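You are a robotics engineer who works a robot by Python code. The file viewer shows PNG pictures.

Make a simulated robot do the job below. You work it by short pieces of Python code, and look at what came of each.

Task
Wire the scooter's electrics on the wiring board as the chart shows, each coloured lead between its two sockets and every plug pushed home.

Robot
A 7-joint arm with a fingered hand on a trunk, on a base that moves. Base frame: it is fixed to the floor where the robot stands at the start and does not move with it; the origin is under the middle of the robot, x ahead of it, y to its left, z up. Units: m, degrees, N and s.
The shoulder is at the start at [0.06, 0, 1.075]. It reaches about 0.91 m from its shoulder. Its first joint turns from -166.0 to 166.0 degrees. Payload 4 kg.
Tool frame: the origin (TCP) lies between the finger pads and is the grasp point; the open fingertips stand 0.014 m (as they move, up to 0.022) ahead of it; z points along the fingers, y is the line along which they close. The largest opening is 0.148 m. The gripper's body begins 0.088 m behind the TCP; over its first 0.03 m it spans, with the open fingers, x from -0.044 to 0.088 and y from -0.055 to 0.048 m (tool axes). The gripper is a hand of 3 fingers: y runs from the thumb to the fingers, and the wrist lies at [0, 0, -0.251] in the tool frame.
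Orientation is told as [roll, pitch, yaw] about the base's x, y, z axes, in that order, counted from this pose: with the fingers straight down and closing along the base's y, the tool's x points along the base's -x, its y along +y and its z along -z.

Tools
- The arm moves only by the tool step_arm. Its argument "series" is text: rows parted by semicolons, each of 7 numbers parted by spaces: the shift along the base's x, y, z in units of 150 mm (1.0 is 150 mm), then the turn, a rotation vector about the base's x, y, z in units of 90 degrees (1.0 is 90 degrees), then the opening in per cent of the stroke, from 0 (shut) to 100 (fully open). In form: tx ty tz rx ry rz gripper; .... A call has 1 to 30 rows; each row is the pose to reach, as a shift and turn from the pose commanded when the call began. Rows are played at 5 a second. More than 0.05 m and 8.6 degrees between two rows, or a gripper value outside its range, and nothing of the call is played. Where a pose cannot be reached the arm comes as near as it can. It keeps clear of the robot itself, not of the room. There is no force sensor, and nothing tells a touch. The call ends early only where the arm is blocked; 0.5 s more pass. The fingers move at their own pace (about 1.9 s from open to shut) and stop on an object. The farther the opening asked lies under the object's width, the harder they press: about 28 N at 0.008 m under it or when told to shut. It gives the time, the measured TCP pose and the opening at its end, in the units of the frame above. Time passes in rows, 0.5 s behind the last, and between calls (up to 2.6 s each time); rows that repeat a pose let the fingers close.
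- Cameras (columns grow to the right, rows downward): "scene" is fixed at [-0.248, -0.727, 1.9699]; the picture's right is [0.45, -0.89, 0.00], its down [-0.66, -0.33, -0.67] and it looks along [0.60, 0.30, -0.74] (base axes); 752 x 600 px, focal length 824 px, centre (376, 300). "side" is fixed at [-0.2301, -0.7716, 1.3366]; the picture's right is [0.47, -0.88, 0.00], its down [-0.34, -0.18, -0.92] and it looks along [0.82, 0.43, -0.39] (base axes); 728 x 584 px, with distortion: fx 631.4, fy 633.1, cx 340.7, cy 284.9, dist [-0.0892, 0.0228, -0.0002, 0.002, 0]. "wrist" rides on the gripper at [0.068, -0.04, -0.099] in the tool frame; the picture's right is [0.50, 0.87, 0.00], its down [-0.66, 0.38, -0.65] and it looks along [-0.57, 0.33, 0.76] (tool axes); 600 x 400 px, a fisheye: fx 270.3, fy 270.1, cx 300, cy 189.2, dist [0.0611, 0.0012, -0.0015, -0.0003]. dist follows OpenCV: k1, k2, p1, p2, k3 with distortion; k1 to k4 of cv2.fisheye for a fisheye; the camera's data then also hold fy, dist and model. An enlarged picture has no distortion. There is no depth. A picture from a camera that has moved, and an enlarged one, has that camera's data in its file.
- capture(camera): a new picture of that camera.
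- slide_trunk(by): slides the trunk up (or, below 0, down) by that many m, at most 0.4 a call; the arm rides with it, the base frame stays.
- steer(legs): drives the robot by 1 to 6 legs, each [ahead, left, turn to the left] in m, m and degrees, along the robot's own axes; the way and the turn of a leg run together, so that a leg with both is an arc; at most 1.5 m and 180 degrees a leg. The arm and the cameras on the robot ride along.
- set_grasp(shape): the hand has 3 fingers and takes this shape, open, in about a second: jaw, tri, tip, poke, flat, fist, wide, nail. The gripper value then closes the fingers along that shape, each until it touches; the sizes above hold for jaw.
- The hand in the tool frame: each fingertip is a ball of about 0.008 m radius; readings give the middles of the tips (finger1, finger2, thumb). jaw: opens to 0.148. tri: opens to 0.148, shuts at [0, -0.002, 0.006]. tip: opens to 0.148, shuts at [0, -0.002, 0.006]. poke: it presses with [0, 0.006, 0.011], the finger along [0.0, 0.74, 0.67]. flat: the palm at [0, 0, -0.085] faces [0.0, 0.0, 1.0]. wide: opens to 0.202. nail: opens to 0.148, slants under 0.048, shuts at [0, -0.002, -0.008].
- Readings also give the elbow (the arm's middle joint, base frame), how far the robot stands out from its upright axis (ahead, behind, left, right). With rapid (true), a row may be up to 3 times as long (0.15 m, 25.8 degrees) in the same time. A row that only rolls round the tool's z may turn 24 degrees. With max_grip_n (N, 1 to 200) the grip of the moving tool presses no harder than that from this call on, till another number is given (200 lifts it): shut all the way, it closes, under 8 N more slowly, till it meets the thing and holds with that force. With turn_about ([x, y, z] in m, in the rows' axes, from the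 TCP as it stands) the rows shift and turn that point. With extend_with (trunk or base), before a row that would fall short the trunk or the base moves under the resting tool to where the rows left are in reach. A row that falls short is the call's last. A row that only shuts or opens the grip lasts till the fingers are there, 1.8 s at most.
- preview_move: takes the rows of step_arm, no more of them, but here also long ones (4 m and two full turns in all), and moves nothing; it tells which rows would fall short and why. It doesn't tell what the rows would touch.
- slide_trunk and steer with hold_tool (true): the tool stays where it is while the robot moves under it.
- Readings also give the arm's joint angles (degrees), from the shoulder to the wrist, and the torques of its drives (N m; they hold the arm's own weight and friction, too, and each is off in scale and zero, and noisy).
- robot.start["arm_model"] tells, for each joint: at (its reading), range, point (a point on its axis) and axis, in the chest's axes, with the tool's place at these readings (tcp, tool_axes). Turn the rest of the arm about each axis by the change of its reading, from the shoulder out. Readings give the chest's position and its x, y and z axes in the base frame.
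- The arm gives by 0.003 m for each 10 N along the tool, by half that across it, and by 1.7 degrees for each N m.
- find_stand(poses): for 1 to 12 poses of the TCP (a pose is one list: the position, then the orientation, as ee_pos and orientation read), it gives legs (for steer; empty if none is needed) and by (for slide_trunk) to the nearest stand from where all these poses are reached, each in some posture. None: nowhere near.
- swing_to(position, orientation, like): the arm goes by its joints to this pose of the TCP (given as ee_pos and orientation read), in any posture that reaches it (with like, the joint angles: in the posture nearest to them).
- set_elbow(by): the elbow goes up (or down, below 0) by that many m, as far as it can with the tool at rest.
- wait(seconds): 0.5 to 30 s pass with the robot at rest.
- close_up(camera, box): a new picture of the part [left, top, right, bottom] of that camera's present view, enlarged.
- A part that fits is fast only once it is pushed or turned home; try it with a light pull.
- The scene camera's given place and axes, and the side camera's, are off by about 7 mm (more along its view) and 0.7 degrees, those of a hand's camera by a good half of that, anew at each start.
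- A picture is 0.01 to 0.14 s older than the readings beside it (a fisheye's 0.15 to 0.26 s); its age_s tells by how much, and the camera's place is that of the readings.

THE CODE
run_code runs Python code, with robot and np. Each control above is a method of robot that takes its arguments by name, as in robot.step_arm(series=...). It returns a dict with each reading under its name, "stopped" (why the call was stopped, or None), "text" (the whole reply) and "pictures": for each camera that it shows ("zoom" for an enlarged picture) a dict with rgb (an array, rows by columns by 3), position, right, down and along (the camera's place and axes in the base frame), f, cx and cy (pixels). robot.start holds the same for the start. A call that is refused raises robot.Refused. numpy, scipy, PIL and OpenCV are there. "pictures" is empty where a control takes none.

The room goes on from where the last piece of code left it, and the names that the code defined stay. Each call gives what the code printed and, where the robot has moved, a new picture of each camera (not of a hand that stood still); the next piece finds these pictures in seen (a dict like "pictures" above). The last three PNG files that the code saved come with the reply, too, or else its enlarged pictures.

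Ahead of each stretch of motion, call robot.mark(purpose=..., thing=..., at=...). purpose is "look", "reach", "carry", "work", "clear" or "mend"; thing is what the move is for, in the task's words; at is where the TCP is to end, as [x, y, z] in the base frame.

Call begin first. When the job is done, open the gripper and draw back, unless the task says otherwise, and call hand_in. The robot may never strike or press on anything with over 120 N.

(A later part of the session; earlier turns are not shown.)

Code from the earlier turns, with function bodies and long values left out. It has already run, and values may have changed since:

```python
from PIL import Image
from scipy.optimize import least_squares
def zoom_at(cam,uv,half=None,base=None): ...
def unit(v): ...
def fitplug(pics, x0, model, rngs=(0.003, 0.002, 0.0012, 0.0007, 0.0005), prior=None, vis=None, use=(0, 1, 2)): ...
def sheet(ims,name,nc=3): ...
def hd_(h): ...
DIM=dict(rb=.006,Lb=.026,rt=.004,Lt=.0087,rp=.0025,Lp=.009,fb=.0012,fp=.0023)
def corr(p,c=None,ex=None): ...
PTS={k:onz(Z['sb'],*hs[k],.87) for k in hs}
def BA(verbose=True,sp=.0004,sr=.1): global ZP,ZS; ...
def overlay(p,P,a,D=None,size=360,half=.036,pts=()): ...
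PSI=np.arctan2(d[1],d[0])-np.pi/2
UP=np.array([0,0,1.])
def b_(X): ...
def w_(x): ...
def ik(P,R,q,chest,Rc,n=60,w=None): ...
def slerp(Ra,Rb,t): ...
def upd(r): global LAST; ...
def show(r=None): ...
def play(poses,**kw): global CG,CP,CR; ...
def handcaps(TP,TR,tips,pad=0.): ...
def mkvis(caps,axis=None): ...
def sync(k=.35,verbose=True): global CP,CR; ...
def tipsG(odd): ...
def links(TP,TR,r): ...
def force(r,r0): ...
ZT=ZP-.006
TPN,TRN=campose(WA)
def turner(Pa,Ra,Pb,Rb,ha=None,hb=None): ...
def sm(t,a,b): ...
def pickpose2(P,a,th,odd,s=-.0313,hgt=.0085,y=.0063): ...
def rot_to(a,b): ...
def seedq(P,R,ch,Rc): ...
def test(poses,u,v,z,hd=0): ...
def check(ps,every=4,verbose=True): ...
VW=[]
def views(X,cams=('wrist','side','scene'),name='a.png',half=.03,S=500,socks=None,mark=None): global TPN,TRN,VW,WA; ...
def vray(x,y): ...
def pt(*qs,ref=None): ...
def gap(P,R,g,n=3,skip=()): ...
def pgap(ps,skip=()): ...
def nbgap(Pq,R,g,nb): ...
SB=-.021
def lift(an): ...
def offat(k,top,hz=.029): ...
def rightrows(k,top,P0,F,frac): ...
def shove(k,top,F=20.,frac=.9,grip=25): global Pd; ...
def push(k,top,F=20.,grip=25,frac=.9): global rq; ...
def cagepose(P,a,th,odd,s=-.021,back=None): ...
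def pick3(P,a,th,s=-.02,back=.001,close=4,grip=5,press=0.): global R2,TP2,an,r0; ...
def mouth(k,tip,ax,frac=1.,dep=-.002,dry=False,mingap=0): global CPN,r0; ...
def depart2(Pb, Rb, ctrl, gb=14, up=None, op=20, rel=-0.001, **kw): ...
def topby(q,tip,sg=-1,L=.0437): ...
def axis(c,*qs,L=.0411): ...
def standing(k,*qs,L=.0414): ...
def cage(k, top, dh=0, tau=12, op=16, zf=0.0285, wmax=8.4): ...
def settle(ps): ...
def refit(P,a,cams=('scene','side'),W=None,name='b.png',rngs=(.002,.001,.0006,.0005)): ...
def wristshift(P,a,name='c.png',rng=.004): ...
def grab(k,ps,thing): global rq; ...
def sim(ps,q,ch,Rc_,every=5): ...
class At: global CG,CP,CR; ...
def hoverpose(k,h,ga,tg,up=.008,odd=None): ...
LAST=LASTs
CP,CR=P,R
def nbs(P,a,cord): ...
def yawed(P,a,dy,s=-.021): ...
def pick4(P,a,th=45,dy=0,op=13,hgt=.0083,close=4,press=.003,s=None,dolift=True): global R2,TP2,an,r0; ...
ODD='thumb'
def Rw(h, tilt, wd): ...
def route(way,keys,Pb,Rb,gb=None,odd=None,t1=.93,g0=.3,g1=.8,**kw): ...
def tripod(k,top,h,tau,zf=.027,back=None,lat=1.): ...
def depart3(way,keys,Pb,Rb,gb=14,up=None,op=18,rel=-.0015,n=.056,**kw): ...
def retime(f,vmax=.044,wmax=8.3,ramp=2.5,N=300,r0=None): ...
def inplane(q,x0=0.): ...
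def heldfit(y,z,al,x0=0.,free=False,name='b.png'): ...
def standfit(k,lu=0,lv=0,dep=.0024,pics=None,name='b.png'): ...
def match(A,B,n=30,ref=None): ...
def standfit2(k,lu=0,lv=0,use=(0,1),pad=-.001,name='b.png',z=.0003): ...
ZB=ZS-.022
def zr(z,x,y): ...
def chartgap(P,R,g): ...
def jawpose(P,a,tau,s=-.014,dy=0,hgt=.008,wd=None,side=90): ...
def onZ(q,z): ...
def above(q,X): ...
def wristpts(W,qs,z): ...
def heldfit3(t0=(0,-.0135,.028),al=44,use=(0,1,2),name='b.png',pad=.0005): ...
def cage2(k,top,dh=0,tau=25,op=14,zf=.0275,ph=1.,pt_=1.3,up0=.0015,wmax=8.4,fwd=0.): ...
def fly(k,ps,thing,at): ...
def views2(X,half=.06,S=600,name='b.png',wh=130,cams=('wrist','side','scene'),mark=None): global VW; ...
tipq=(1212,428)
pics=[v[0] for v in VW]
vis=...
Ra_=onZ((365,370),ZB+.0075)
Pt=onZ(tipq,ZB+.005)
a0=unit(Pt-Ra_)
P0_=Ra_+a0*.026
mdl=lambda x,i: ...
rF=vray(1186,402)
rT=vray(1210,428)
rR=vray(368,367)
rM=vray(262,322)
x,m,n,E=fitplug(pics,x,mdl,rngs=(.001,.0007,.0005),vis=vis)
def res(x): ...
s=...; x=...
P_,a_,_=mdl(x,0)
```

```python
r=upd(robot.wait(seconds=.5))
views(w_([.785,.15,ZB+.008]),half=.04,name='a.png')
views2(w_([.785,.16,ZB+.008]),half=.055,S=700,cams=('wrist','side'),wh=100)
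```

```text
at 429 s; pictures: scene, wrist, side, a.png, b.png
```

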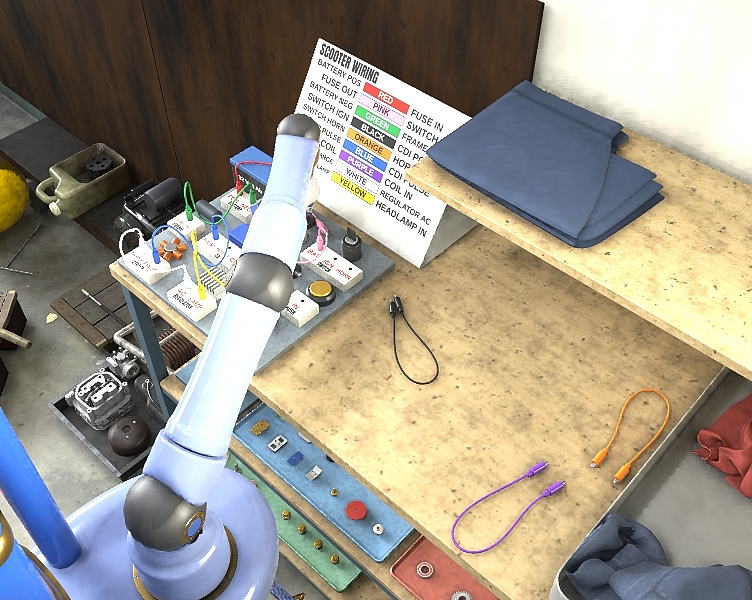

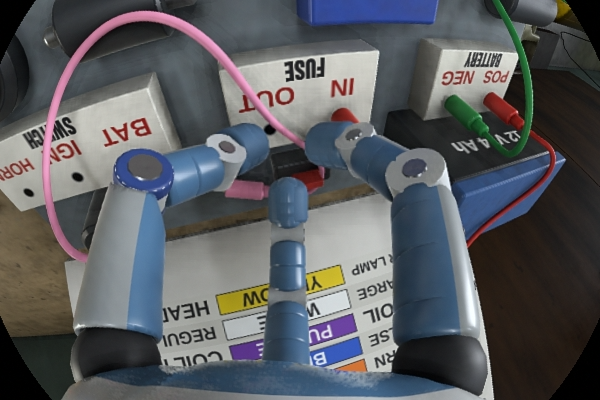

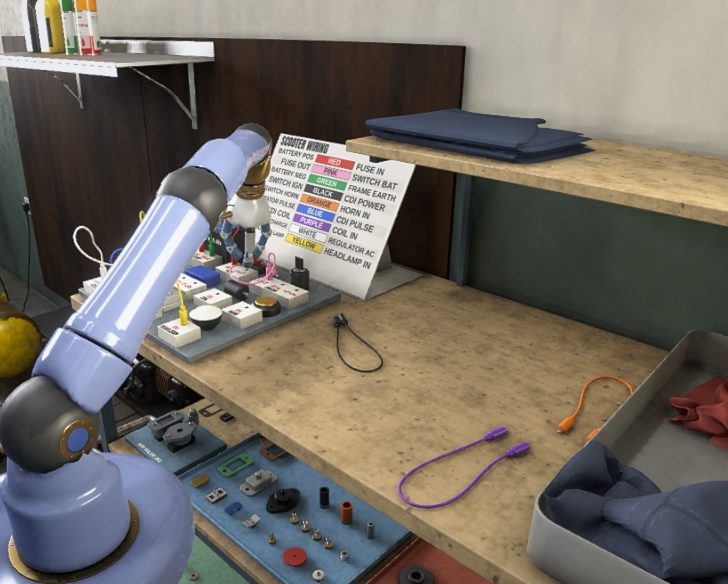

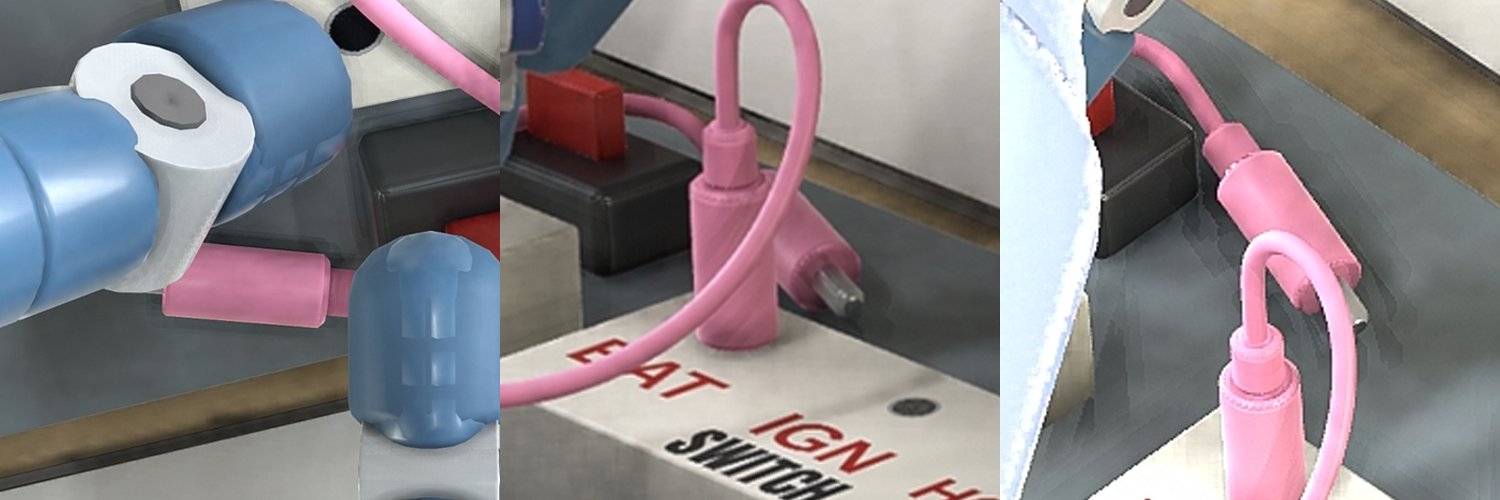

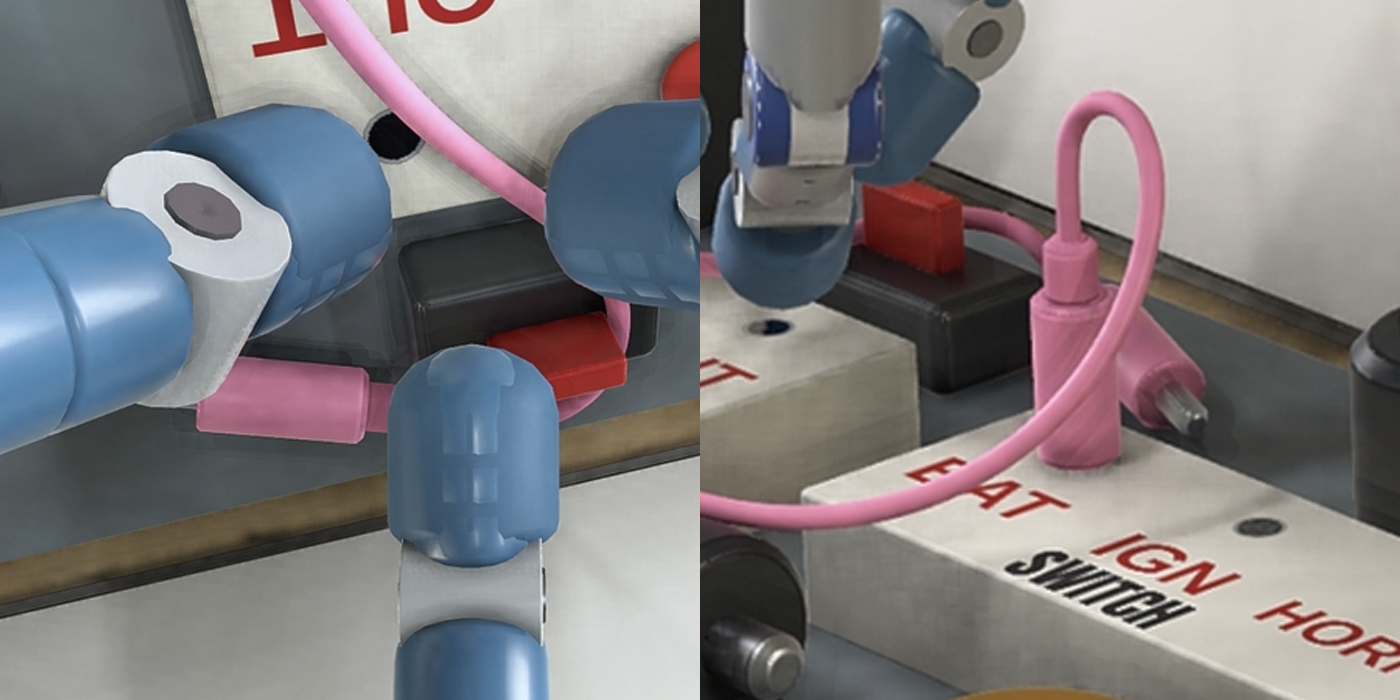

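```python
views(w_([.79,.15,ZB+.008]),half=.04,name='a.png')
pics=[v[0] for v in VW]; sb=(PTS['SBAT'],PTS['SBAT']+UP*.06,.009); caps=handcaps(TPN,TRN,LAST['fingertips'],.001); vis=mkvis([sb]+caps)
mdl=lambda x,i:(x[:3],hd_(x[3])*np.cos(x[4])+UP*np.sin(x[4]),DIM)
x,m,n,E=fitplug(pics,np.r_[w_([.786,.137,.8415]),np.radians(-108)+PSI,-.1],mdl,rngs=(.003,.002,.001,.0005),vis=vis); PF,AF,_=mdl(x,0)
print(b_(PF),np.degrees(x[3]-PSI),np.degrees(x[4]),m,n)
sheet([overlay(p,PF,AF,size=500,half=.035) for p in pics],'a.png',3)
ch=np.array(LAST['chest position']); Rc_=np.array(LAST['chest axes']).T
for side in (-90,90):
 for s in (-.012,-.016):
  for dy in (-10,0,10):
    Pq,Rq=jawpose(PF,AF,11.5,s,dy,wd=205,side=side,hgt=.009)
    q,e,el=ik(Pq,Rq,seedq(Pq,Rq,ch,Rc_),ch,Rc_,80); print(side,s,dy,gap(Pq,Rq,18,n=4,skip=('chart','board')),chartgap(Pq,Rq,18),np.round(q).astype(int),round(e,3),np.round((links(Pq,Rq,.0135)[:,0,2]-ZB)*1000,1))
```

```text
[0.7891 0.1356 0.8414] -103.59409489273312 -11.801430064907954 0.0630001433518893 153
-90 -0.012 -10 [('bFUSE', -1), ('keybody', 6), ('fuse', 6), ('key', 9)] 39 [-27  59   0  31   0  79  50] 0.0 [12.9  9.4  8.5]
-90 -0.012 0 [('bFUSE', -3), ('fuse', 7), ('keybody', 11), ('key', 14)] 43 [-27  59   0  30   0  79  40] 0.0 [13.1 10.2  8.5]
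-90 -0.012 10 [('bFUSE', -4), ('fuse', 3), ('fusered', 12), ('keybody', 19)] 46 [-27  59   0  30   0  79  30] 0.0 [13.1 10.9  8.5]
-90 -0.016 -10 [('bFUSE', -1), ('fuse', 2), ('keybody', 9), ('key', 12)] 39 [-27  60   0  28   0  80  51] 0.0 [12.9  9.4  8.5]
-90 -0.016 0 [('bFUSE', -2), ('fuse', 6), ('keybody', 15), ('fusered', 16)] 42 [-27  60   0  27   0  81  41] 0.0 [13.1 10.2  8.5]
-90 -0.016 10 [('bFUSE', -3), ('fuse', 3), ('fusered', 11), ('keybody', 22)] 46 [-27  61   0  27   0  81  31] 0.0 [13.1 10.9  8.5]
90 -0.012 -10 [('fusered', -10), ('fuse', -9), ('bSW', -7), ('plugSBAT', -3)] 42 [ -27   57    0   35    0   76 -129] 0.0 [3.9 7.4 8.3]
90 -0.012 0 [('fuse', -9), ('plugSBAT', -8), ('fusered', -8), ('bSW', -6)] 41 [ -27   57    0   36    0   76 -139] 0.0 [3.7 6.6 8.3]
90 -0.012 10 [('fuse', -9), ('plugSBAT', -5), ('fusered', -2), ('bSW', -1)] 41 [ -27   56    0   36    0   76 -149] 0.0 [3.6 5.9 8.3]
90 -0.016 -10 [('fusered', -10), ('fuse', -9), ('bSW', -4), ('plugSBAT', 1)] 41 [ -27   58    0   33    0   77 -129] 0.0 [3.9 7.4 8.3]
90 -0.016 0 [('fusered', -9), ('fuse', -9), ('bSW', -5), ('plugSBAT', -5)] 40 [ -27   58    0   34    0   77 -139] 0.0 [3.7 6.6 8.3]
90 -0.016 10 [('fuse', -9), ('fusered', -4), ('plugSBAT', -3), ('bSW', 0)] 40 [ -27   58    0   34    0   77 -149] 0.0 [3.6 5.9 8.3]
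at 429 s; pictures: a.png
```

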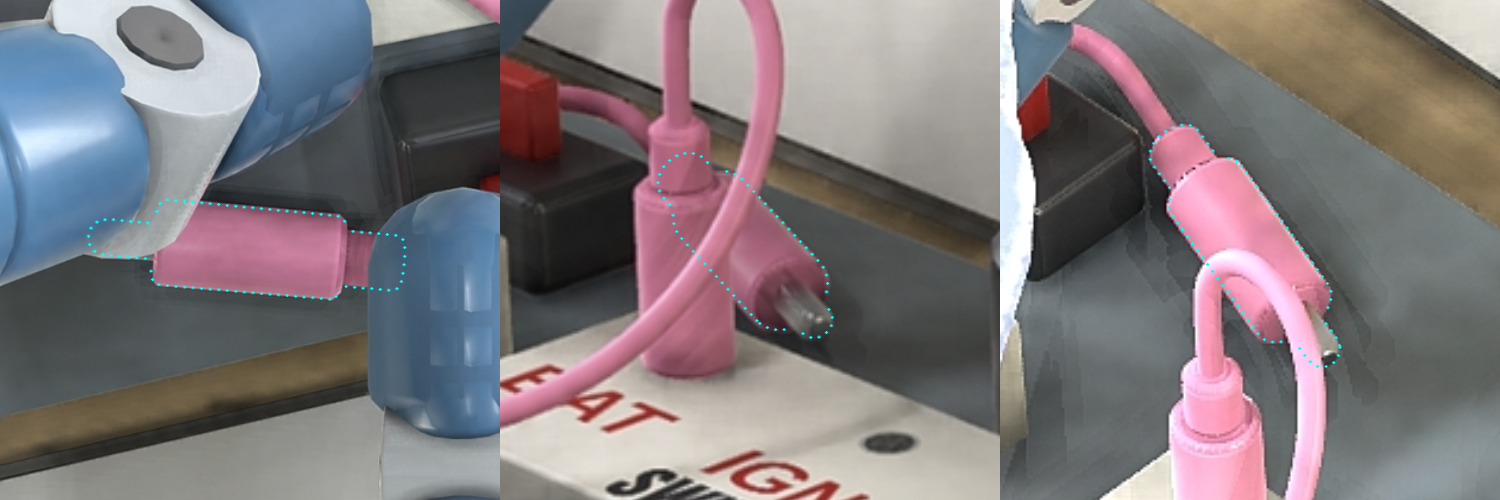

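```python
def jawpose2(P,a,tau,s,dy,wd,side,dz=0.):
    hd=np.degrees(np.arctan2(a[1],a[0])-PSI)+side+dy; R=Rw(hd,tau,wd); M=P+a*s
    return M-R@np.array([0,-.003,.0055])+UP*dz,R
for s,dy,dz in ((-.0145,-6,.002),(-.0145,-6,.003),(-.016,-3,.002)):
    Pq,Rq=jawpose2(PF,AF,11.5,s,dy,207,-90,dz); Lk=links(Pq,Rq,.0135)[:,0]
    print(gap(Pq,Rq,19,n=4,skip=('chart','board')),np.round((Lk[:,2]-ZB)*1000,1),[round((L_[2]-(PF+AF*((L_-PF)@AF))[2])*1000,1) for L_ in Lk],[round((L_-PF)@AF*1000,1) for L_ in Lk],nbgap(Pq,Rq,19,nbs(PF,AF,(.80,.19)))[0][:2])
Pq,Rq=jawpose2(PF,AF,11.5,-.0145,-6,207,-90,.002)
Pb=Pq+UP*.024
ps=settle(route([b_(CP)+[.008,-.002,.012],b_(Pb)+[-.015,.007,.02]],[],Pb,Rq,gb=19,g0=.15,g1=.7,t1=.92))
check(ps,4); pgap(ps)
robot.mark(purpose='mend',thing='reach for the fallen pink plug',at=Pq.tolist())
r=play(ps,max_grip_n=5); show(); W=sync()
views(PF-AF*.013,half=.04)
pics=[v[0] for v in VW]; caps=handcaps(TPN,TRN,LAST['fingertips'],.001); vis=mkvis([sb]+caps)
x,m,n,E=fitplug(pics,np.r_[PF,np.arctan2(AF[1],AF[0]),np.arcsin(AF[2])],mdl,rngs=(.003,.002,.001,.0005),vis=vis); P_,a_,_=mdl(x,0)
print(b_(P_),np.degrees(x[3]-PSI),np.degrees(x[4]),m,n,b_(TPN-CP))
sheet([overlay(p,P_,a_,size=500,half=.035) for p in pics],'a.png',3)
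```

```text
[('bFUSE', -2), ('fuse', 5), ('keybody', 9), ('key', 12)] [13.4 10.   8.9] [np.float64(2.3), np.float64(3.6), np.float64(-0.2)] [np.float64(-25.7), np.float64(-2.4), np.float64(-15.7)] [0.0, 3.9]
[('bFUSE', -1), ('fuse', 5), ('keybody', 10), ('key', 12)] [14.4 11.   9.9] [np.float64(3.2), np.float64(4.6), np.float64(0.8)] [np.float64(-25.9), np.float64(-2.6), np.float64(-15.9)] [0.3, 4.1]
[('bFUSE', -2), ('fuse', 5), ('keybody', 12), ('key', 16)] [13.7 10.5  9.1] [np.float64(2.1), np.float64(3.7), np.float64(-0.1)] [np.float64(-27.7), np.float64(-4.4), np.float64(-16.7)] [0.4, 2.9]
   3 [-15  51  34  44 -20  78   2] [0.746 0.17  0.9  ] 0.145
   7 [-20  54  27  33 -20  83  30] [0.764 0.163 0.903] 0.152
   11 [-24  65  22  15 -21  90  49] [0.791 0.149 0.882] 0.151
   13 [-24  65  22  14 -21  90  49] [0.794 0.148 0.876] 0.15
rows 14 ik err 0.0004 shelf gap 0.135 joint margin 12 lowest [51, 53, 57, 61, 64, 65, 66, 65, 63, 60, 54, 43, 38, 38]
least gap ('plugFIN', 3) at row 1 of 14 [4, 3, 4, 7, 12, 17, 24, 29, 27, 24, 21, 18, 16, 15]
t 431.6 tcp(b) [0.7941 0.1472 0.876 ] ori [7.9, 8.3, -124.8] open 0.0279 q [-24.3, 65.4, 17.9, 13.9, -16.9, 89.8, 48.2] elbow [ 0.4716 -0.0156  1.0248] chest [ 0.1256 -0.1598  0.9146]
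tips [ 18.9  11.4   5.4 -18.8  11.3   6.6   0.  -21.4   6.7] tau [-0.51, -29.61, 0.7, -5.13, 0.07, -0.09, -0.08]
err mm [-0.3 -0.7  0. ] deg [-0.04  0.03  0.17]
[0.7887 0.1351 0.8415] -105.94038057402292 -9.856984439071873 0.10175581254861307 146 [-0.0003 -0.0004  0.0002]
at 432 s; pictures: scene, wrist, side, a.png
```

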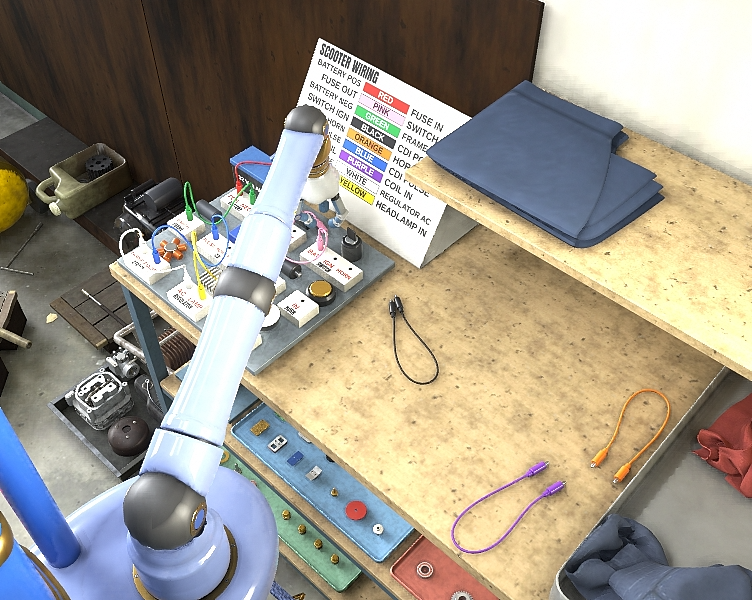

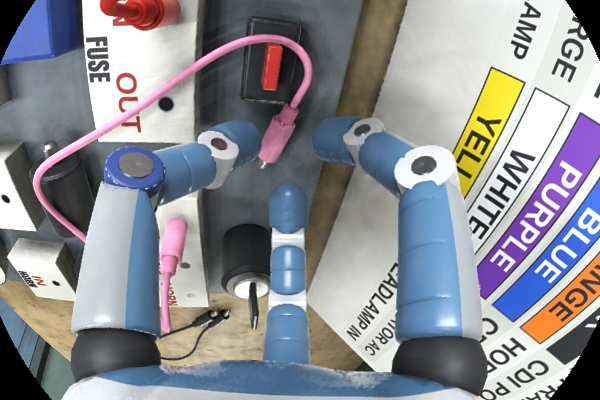

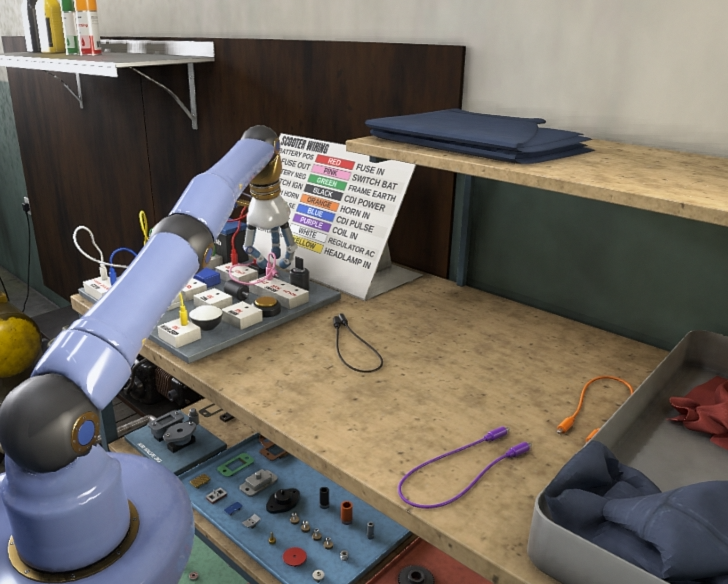

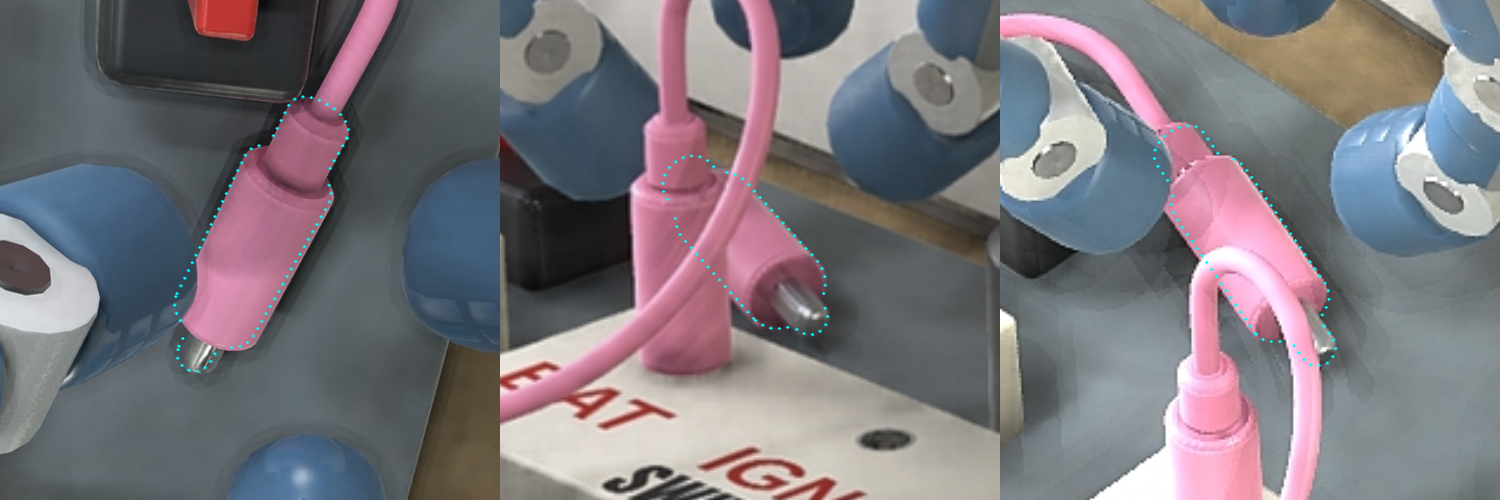

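```python
Pm=P_-(TPN-CP)+w_([.0004,0,0]); am=unit(a_+AF)
Pq,Rq=jawpose2(Pm,am,11.5,-.016,-2,207,-90,.0018); P0=CP.copy(); r0=LAST
ps=[(Pq+UP*.012+(P0-Pq)*[.2,.2,0],slerp(CR,Rq,.8),19),(Pq+UP*.004,Rq,19),(Pq+UP*.0005,Rq,19),(Pq,Rq,19),(Pq,Rq,3),(Pq-UP*.0005,Rq,3)]
r=play(ps,max_grip_n=5); t=np.array(tipsG(ODD)); print('tcp-cmd',np.round(b_(np.array(r['ee_pos'])-CP)*1000,1),'F',force(r,r0),'tips',t.tolist(),'open',r['opening'])
views(Pm-am*.015,half=.04,name='b.png')
if (t[0,1]+t[1,1])/2-t[2,1]>20:
    robot.mark(purpose='mend',thing='lift the fallen pink plug out onto the bench',at=(Pq+UP*.02).tolist())
    r=play([(Pq+UP*z,Rq,3) for z in (.002,.007,.014,.022)]); print(tipsG(ODD),r['opening'])
    views(Pm-am*.015+UP*.018,half=.04)
```

```text
tcp-cmd [0.7 0.6 1.1] F [-1.5  0.   3.3] tips [[12.3, 8.1, 4.9], [-12.6, 7.7, 4.5], [-0.2, -14.7, 4.7]] open 0.0177
[[12.1, 6.7, 5.4], [-11.5, 7.0, 5.2], [0.2, -16.6, 4.7]] 0.0167
at 435 s; pictures: scene, wrist, side, b.png, a.png
```

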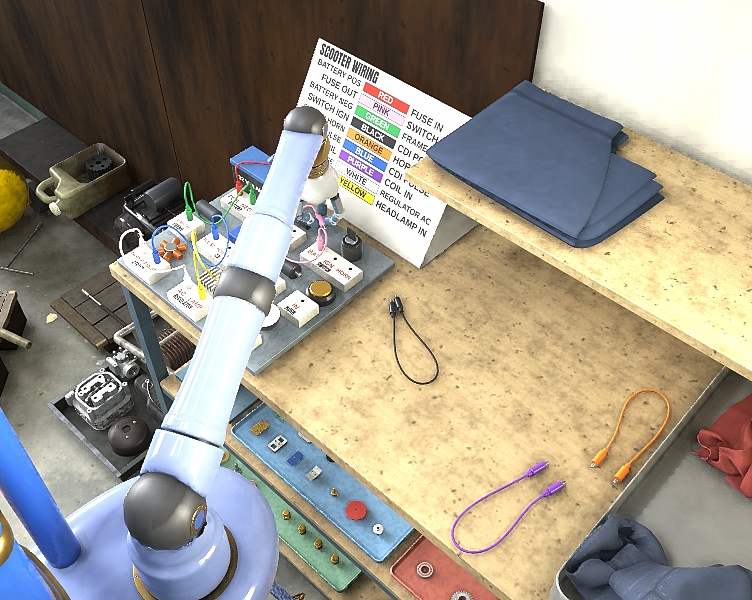

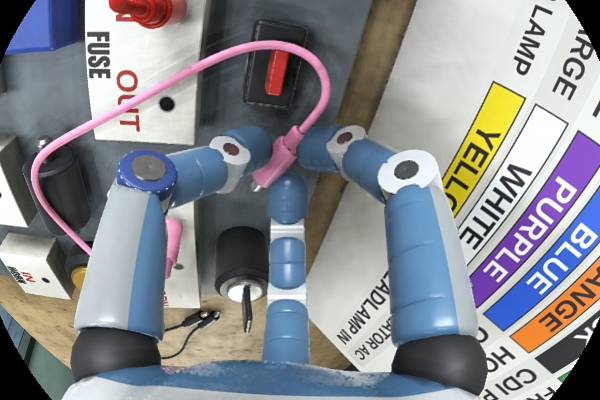

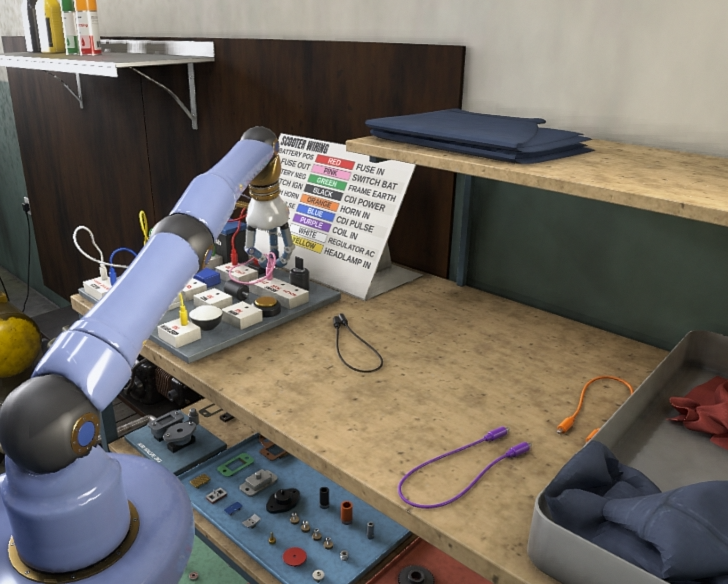

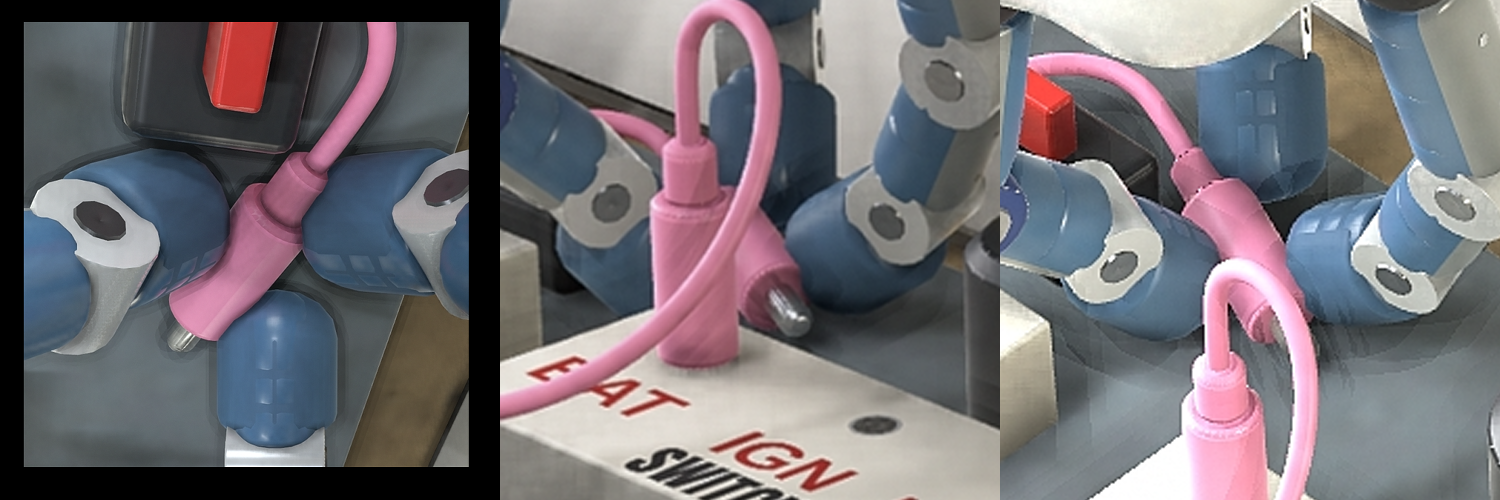

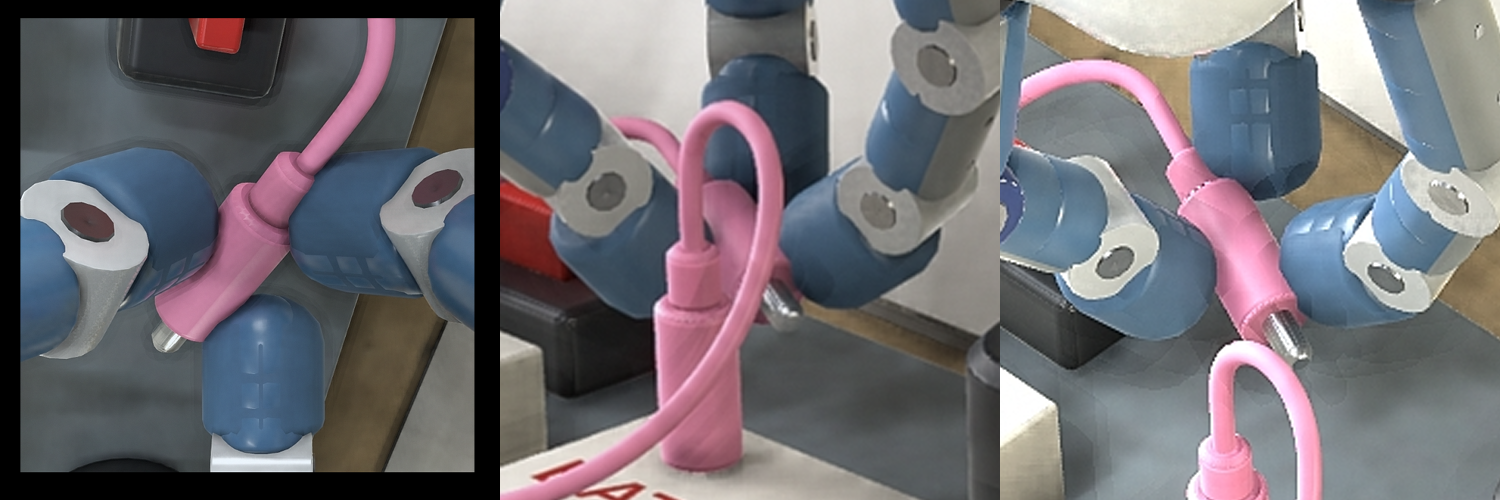

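```python
pics=[v[0] for v in VW]; caps=handcaps(TPN,TRN,LAST['fingertips'],.001); vis=mkvis([sb]+caps)
x,m,n,E=fitplug(pics,np.r_[Pm+UP*.021,np.arctan2(am[1],am[0]),np.arcsin(am[2])],mdl,rngs=(.003,.002,.001,.0005),vis=vis); P_,a_,_=mdl(x,0)
print(b_(P_),np.degrees(x[3]-PSI),np.degrees(x[4]),m,n); pG=TRN.T@(P_-TPN); aG=TRN.T@a_; print(np.round(pG*1000,1),np.round(aG,2))
sheet([overlay(p,P_,a_,size=500,half=.035) for p in pics],'a.png',3)
Al=hd_(np.radians(235)+PSI); R0=Rw(145,0,145); Rl=rot_to(R0@aG,Al)@R0
Mid=w_([.572,-.142,ZP+.0012]); Pl=Mid-Rl@(pG-aG*.016); PL=Mid+Al*.016
print('tips',np.round((links(Pl,Rl,.015)[:,0,2]-ZT)*1000,1),'reach',np.linalg.norm(Mid-Al*.019-PTS['SBAT']-UP*.035))
ps=route([(.78,.15,.905),(.71,.145,.935),(.64,.07,.94),(.595,-.07,.90),b_(Pl)+[.002,.008,.018]],[(.25,162,11,207),(.6,155,4,200)],Pl,Rl,t1=.9,vmax=.036,wmax=7.5)
check(ps,3); pgap(ps)
Pq2,Rq2=pickpose2(PL,Al,44,ODD,s=SB,hgt=.0083); test({'pick':(Pq2,Rq2)},.1255,-.159,.914); print(gap(Pq2,Rq2,13))
```

```text
[0.786  0.1347 0.8647] -107.83853581120357 -3.128350819660545 0.21770151568895543 67
[-17.3  -3.8   6.5] [-1.   -0.02 -0.09]
tips [10.3  8.1  9.2] reach 0.28014627715359464
   2 [-21  51  23  36 -19  84  52] [0.755 0.151 0.921] 0.161
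   5 [-13  28  25  72 -13  74  57] [0.664 0.109 0.942] 0.173
   8 [-3 17 24 89 -7 71 52] [0.617 0.013 0.93 ] 0.129
   11 [  9   9  19 105   0  62  43] [ 0.591 -0.085  0.893] 0.12
   14 [ 15   9  16 115   2  53  34] [ 0.576 -0.142  0.84 ] 0.139
   15 [ 15  10  16 116   2  52  34] [ 0.575 -0.143  0.834] 0.14
rows 16 ik err 0.0016 shelf gap 0.116 joint margin 11 lowest [44, 64, 85, 96, 102, 105, 105, 101, 94, 84, 72, 57, 38, 19, 4, -2]
least gap ('fuse', 22) at row 0 of 16 [22, 34, 34, 39, 53, 64, 66, 65, 58, 49, 53, 69, 84, 94, 95, 91]
  pick       [-25  36  -9  88 -21  92 -33] 0.0 shelf 0.115
[('board', 42), ('bHORN', 44), ('horn', 51)]
at 435 s; pictures: a.png
```

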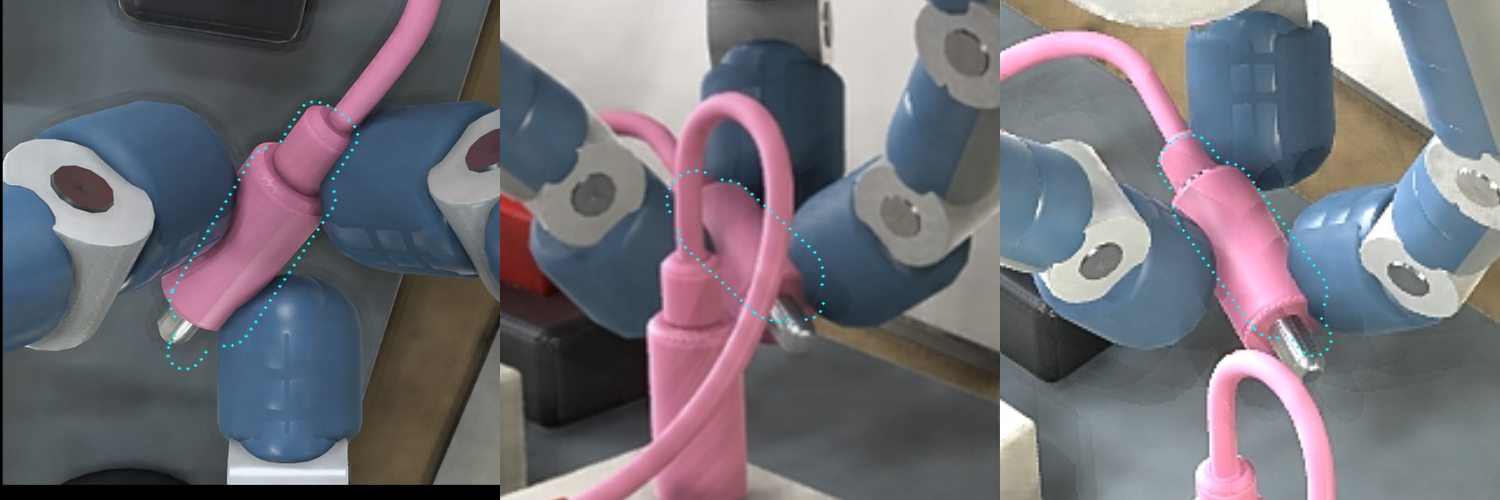

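```python
c=pt((165,337),(786,315),(1298,349)); t_=pt((302,165),(1183,162)); a_=unit(c-t_); P_=c-a_*.0064; print(np.linalg.norm(c-t_),np.degrees(np.arcsin(a_[2])))
pG=TRN.T@(P_-TPN); aG=TRN.T@a_; print(np.round(pG*1000,1),np.round(aG,2))
Al=hd_(np.radians(235)+PSI); R0=Rw(145,0,145); Rl=rot_to(R0@aG,Al)@R0
Mid=w_([.562,-.16,ZP+.0012]); Pl=Mid-Rl@(pG-aG*.016); PL=Mid+Al*.016
zt=links(Pl,Rl,.015)[:,0,2]-ZT; print('tips',np.round(zt*1000,1)); Pl=Pl+UP*max(0,.0085-zt.min())
ps=route([(.78,.15,.905),(.71,.145,.935),(.635,.06,.94),(.585,-.085,.898),b_(Pl)+[.002,.008,.018]],[(.25,162,11,207),(.6,155,4,200)],Pl,Rl,t1=.9,vmax=.034,wmax=7.5)
check(ps,30); pgap(ps)
robot.mark(purpose='mend',thing='lay the fallen pink plug on the bench to pick it anew',at=Pl.tolist())
r=play(ps); show()
views(PL-Al*.018,half=.04)
```

```text
point [783.  129.4 859.7] miss [0.6 0.3 0.8]
point [796.4 167.8 868.1] miss [0. 0.]
0.04157611074384383 -11.65370256342984
[-17.4  -5.4  10. ] [-1.   -0.06  0.06]
tips [ 9.5 11.  10.3]
   17 [ 12  12  15 113  -7  58  38] [ 0.567 -0.161  0.835] 0.129
rows 18 ik err 0.0016 shelf gap 0.113 joint margin 11 lowest [44, 61, 82, 93, 100, 105, 106, 105, 101, 95, 87, 77, 65, 52, 35, 18, 4, 0]
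least gap ('fuse', 21) at row 0 of 18 [21, 32, 35, 37, 47, 61, 65, 67, 64, 58, 52, 55, 68, 82, 97, 97, 90, 88]
t 438.9 tcp(b) [ 0.5669 -0.1602  0.836 ] ori [-0.1, -3.2, -137.1] open 0.0166 q [5.0, 11.0, 7.1, 113.3, -4.8, 57.6, 35.9] elbow [ 0.2894 -0.1623  1.2391] chest [ 0.1255 -0.1592  0.9135]
tips [ 12.1   6.7   5.4 -11.5   7.    5.2   0.2 -16.6   4.7] tau [0.29, -14.96, 0.08, -4.65, 0.01, 0.09, -0.07]
at 439 s; pictures: scene, wrist, side, a.png
```

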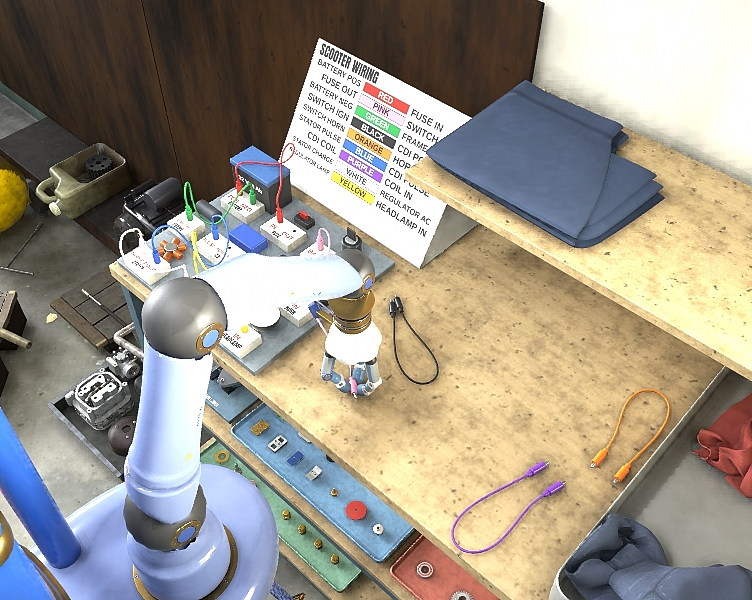

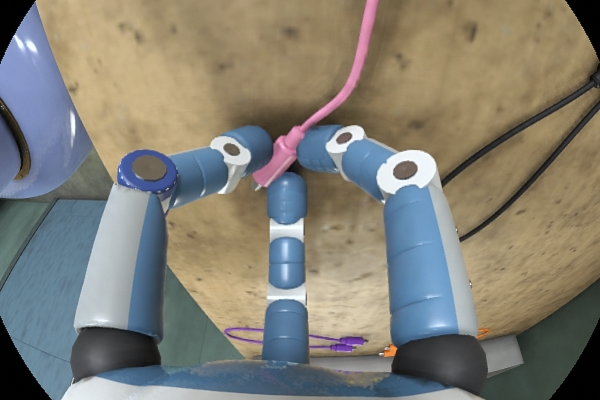

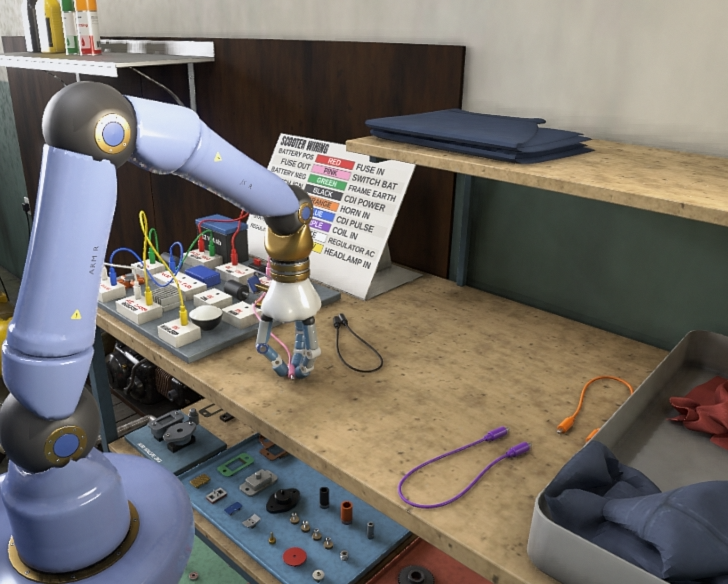

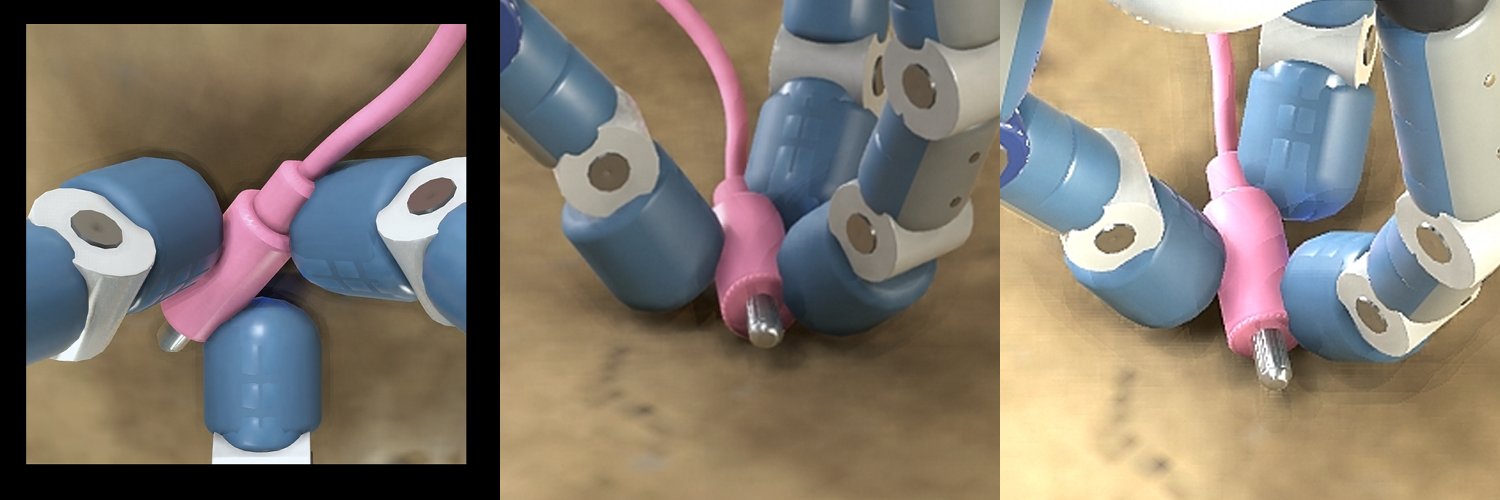

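```python
Pq,Rq=pickpose2(PL,Al,43,ODD,s=SB,hgt=.0083); Pb=Pq+UP*.030-Al*.004
Pa,Ra=CP+UP*.006,CR.copy(); T=turner(Pa,Ra,Pb,Rq)
def f(t):
    s=sm(t,.06,1.); P=Pa+(Pb-Pa)*s; P[2]=Pb[2]+.006*np.sin(np.pi*t)+(Pa[2]-Pb[2])*(1-t)**6; return P,T(s,s),17-4*s
ps=settle([(CP.copy(),CR,17),(Pa,CR,17)]+retime(f,vmax=.014,wmax=8.3,r0=1.))
check(ps,30); pgap(ps)
robot.mark(purpose='reach',thing='pink lead second plug',at=Pq.tolist())
r=play(ps); show(); W=sync()
views(PL-Al*.018,half=.05)
```

```text
17 [ -5  32  17  90 -31  98 -26] [ 0.567 -0.153  0.867] 0.09
rows 18 ik err 0.0001 shelf gap 0.075 joint margin 17 lowest [-1, 5, 12, 20, 25, 29, 30, 31, 31, 31, 30, 29, 29, 28, 28, 27, 27, 27]
least gap ('board', 69) at row 15 of 18 [88, 92, 97, 101, 103, 99, 93, 88, 84, 79, 76, 73, 71, 70, 70, 69, 70, 70]
t 443.2 tcp(b) [ 0.5664 -0.1525  0.8664] ori [-42.8, 0.0, -50.8] open 0.0202 q [-2.5, 32.2, 20.1, 89.9, -31.7, 98.6, -25.2] elbow [ 0.3924 -0.1361  1.1829] chest [ 0.1256 -0.1591  0.9139]
tips [ 16.3   9.6   5.5 -16.3   8.7   5.6  -0.3 -17.5   6.2] tau [-0.18, -20.51, 1.17, -4.46, -0.29, 0.83, -0.03]
err mm [-0.5  0.6 -0.8] deg [ 0.12 -0.12  0.13]
at 443 s; pictures: scene, wrist, side, a.png
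```

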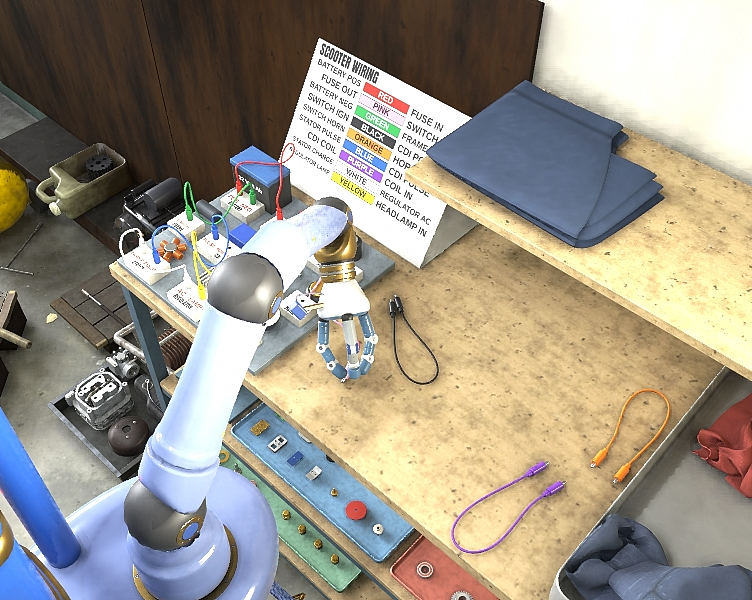

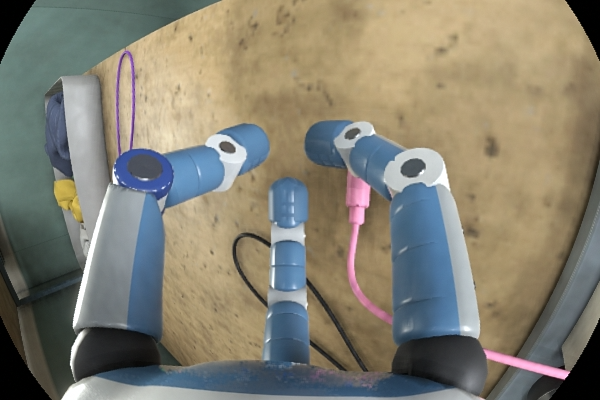

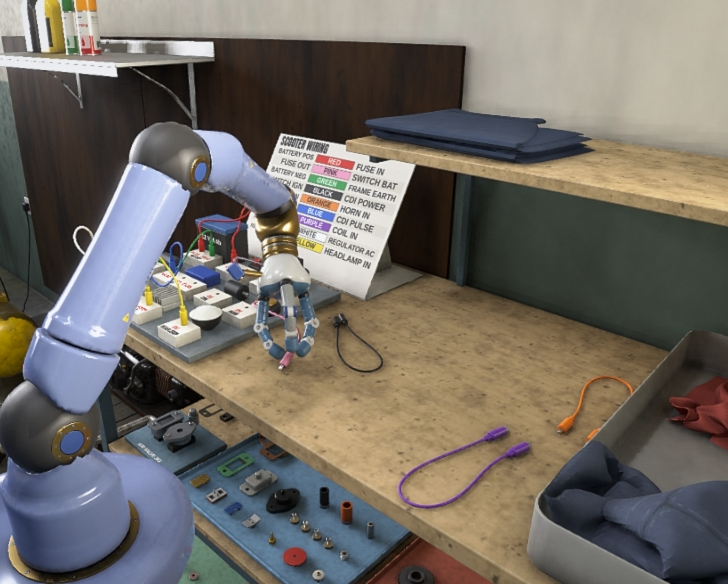

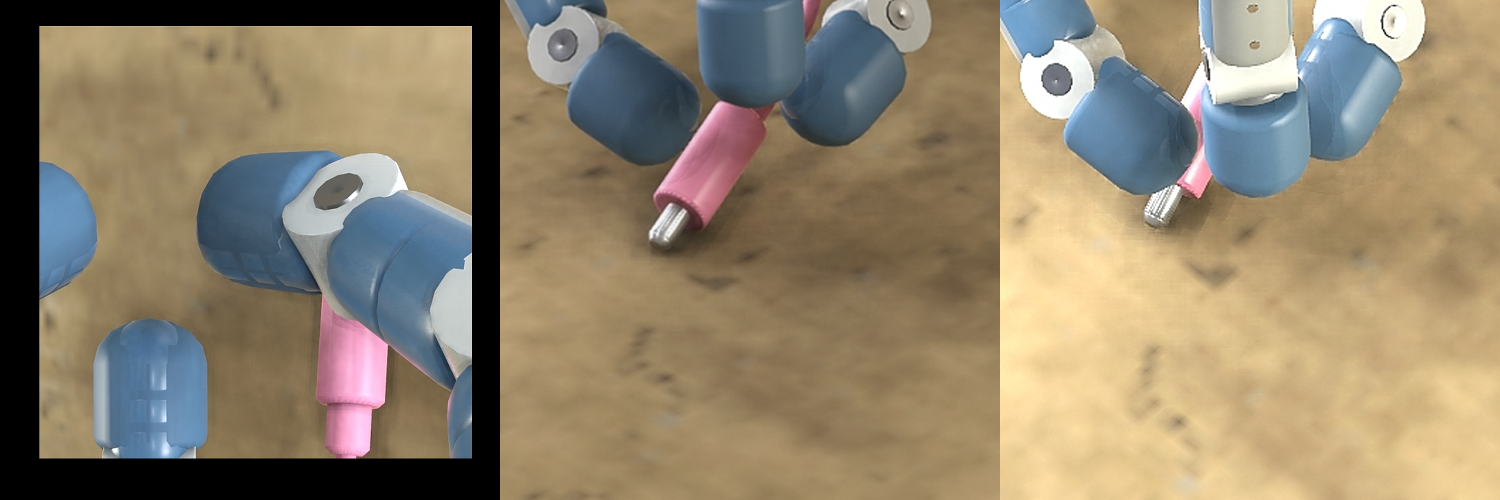

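```python
c=pt((664,235),(1157,214)); print(b_(c))
rW=vray(350,456)
def res(x):
    P=x[:3]; a=hd_(x[3])*np.cos(x[4])+UP*np.sin(x[4]); cr=lambda X,r:np.cross(X-r[0],r[1])
    return np.r_[cr(P+a*.0064,vray(664,235)),cr(P+a*.0064,vray(1157,214)),cr(P-a*.0347,rW),cr(P-a*.026,vray(352,403)),cr(P-a*.026,vray(743,117))]
s=least_squares(res,np.r_[c,np.radians(200)+PSI,-.3],x_scale=[.001]*3+[.05]*2); x=s.x; print(b_(x[:3]),np.degrees(x[3]-PSI),np.degrees(x[4]),np.round(s.fun*1000,1))
P_,a_,_=mdl(x,0); views(P_-a_*.013,half=.04)
pics=[v[0] for v in VW]; vis=mkvis(handcaps(TPN,TRN,LAST['fingertips'],.002))
x,m,n,E=fitplug(pics,x,mdl,rngs=(.001,.0007,.0005),vis=vis); P_,a_,_=mdl(x,0)
print(b_(P_),np.degrees(x[3]-PSI),np.degrees(x[4]),m,n)
sheet([overlay(p,P_,a_,size=500,half=.035) for p in pics],'a.png',3)
```

```text
point [ 559.3 -136.3  822.4] miss [0.3 0.3]
[ 0.5593 -0.1363  0.8224]
[ 0.5632 -0.1365  0.8266] 195.92897127565084 -20.56211129962616 [-0.4  0.2 -0.4  0.6 -0.7  0.1  0.1  0.2 -0.1  0.5  0.9 -0.3 -0.1 -0.5 -0.6]
[ 0.563  -0.1365  0.8264] 194.56255018230326 -19.02780475483586 0.13016273572158346 121
at 443 s; pictures: a.png
```

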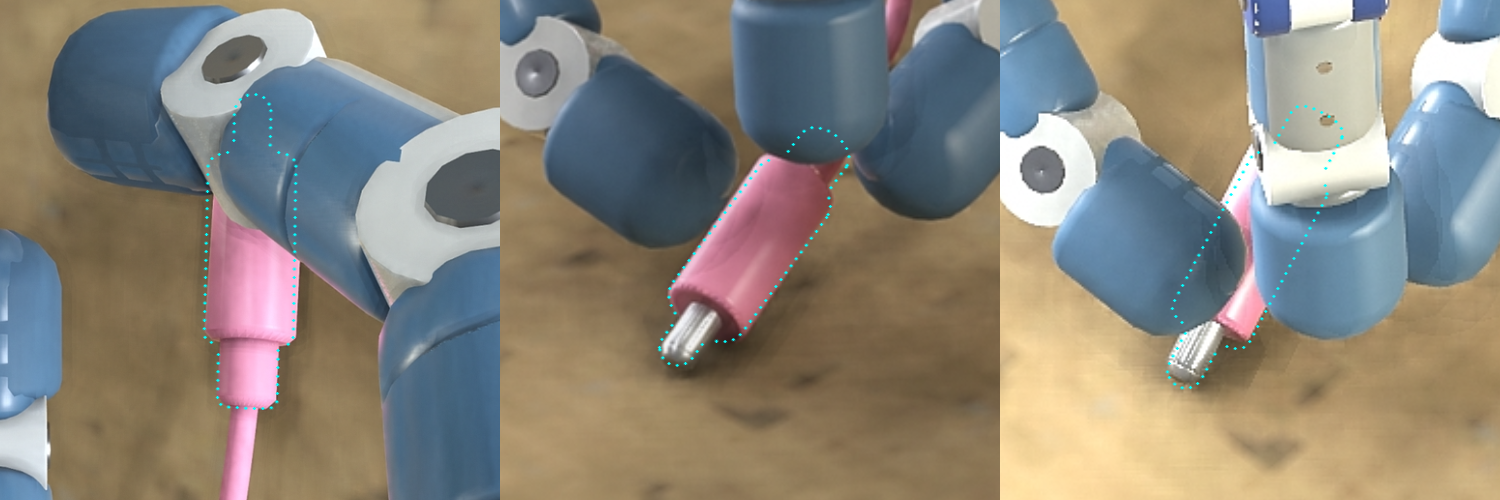

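```python
PP,AP=P_.copy(),a_.copy()
views2(PP-AP*.07+UP*.0,half=.085,S=700,wh=150)
z=corr(zoom_at('side',(275,320),60)); Image.fromarray(z['rgb']).save('a.png')
```

```text
at 443 s; pictures: a.png
```

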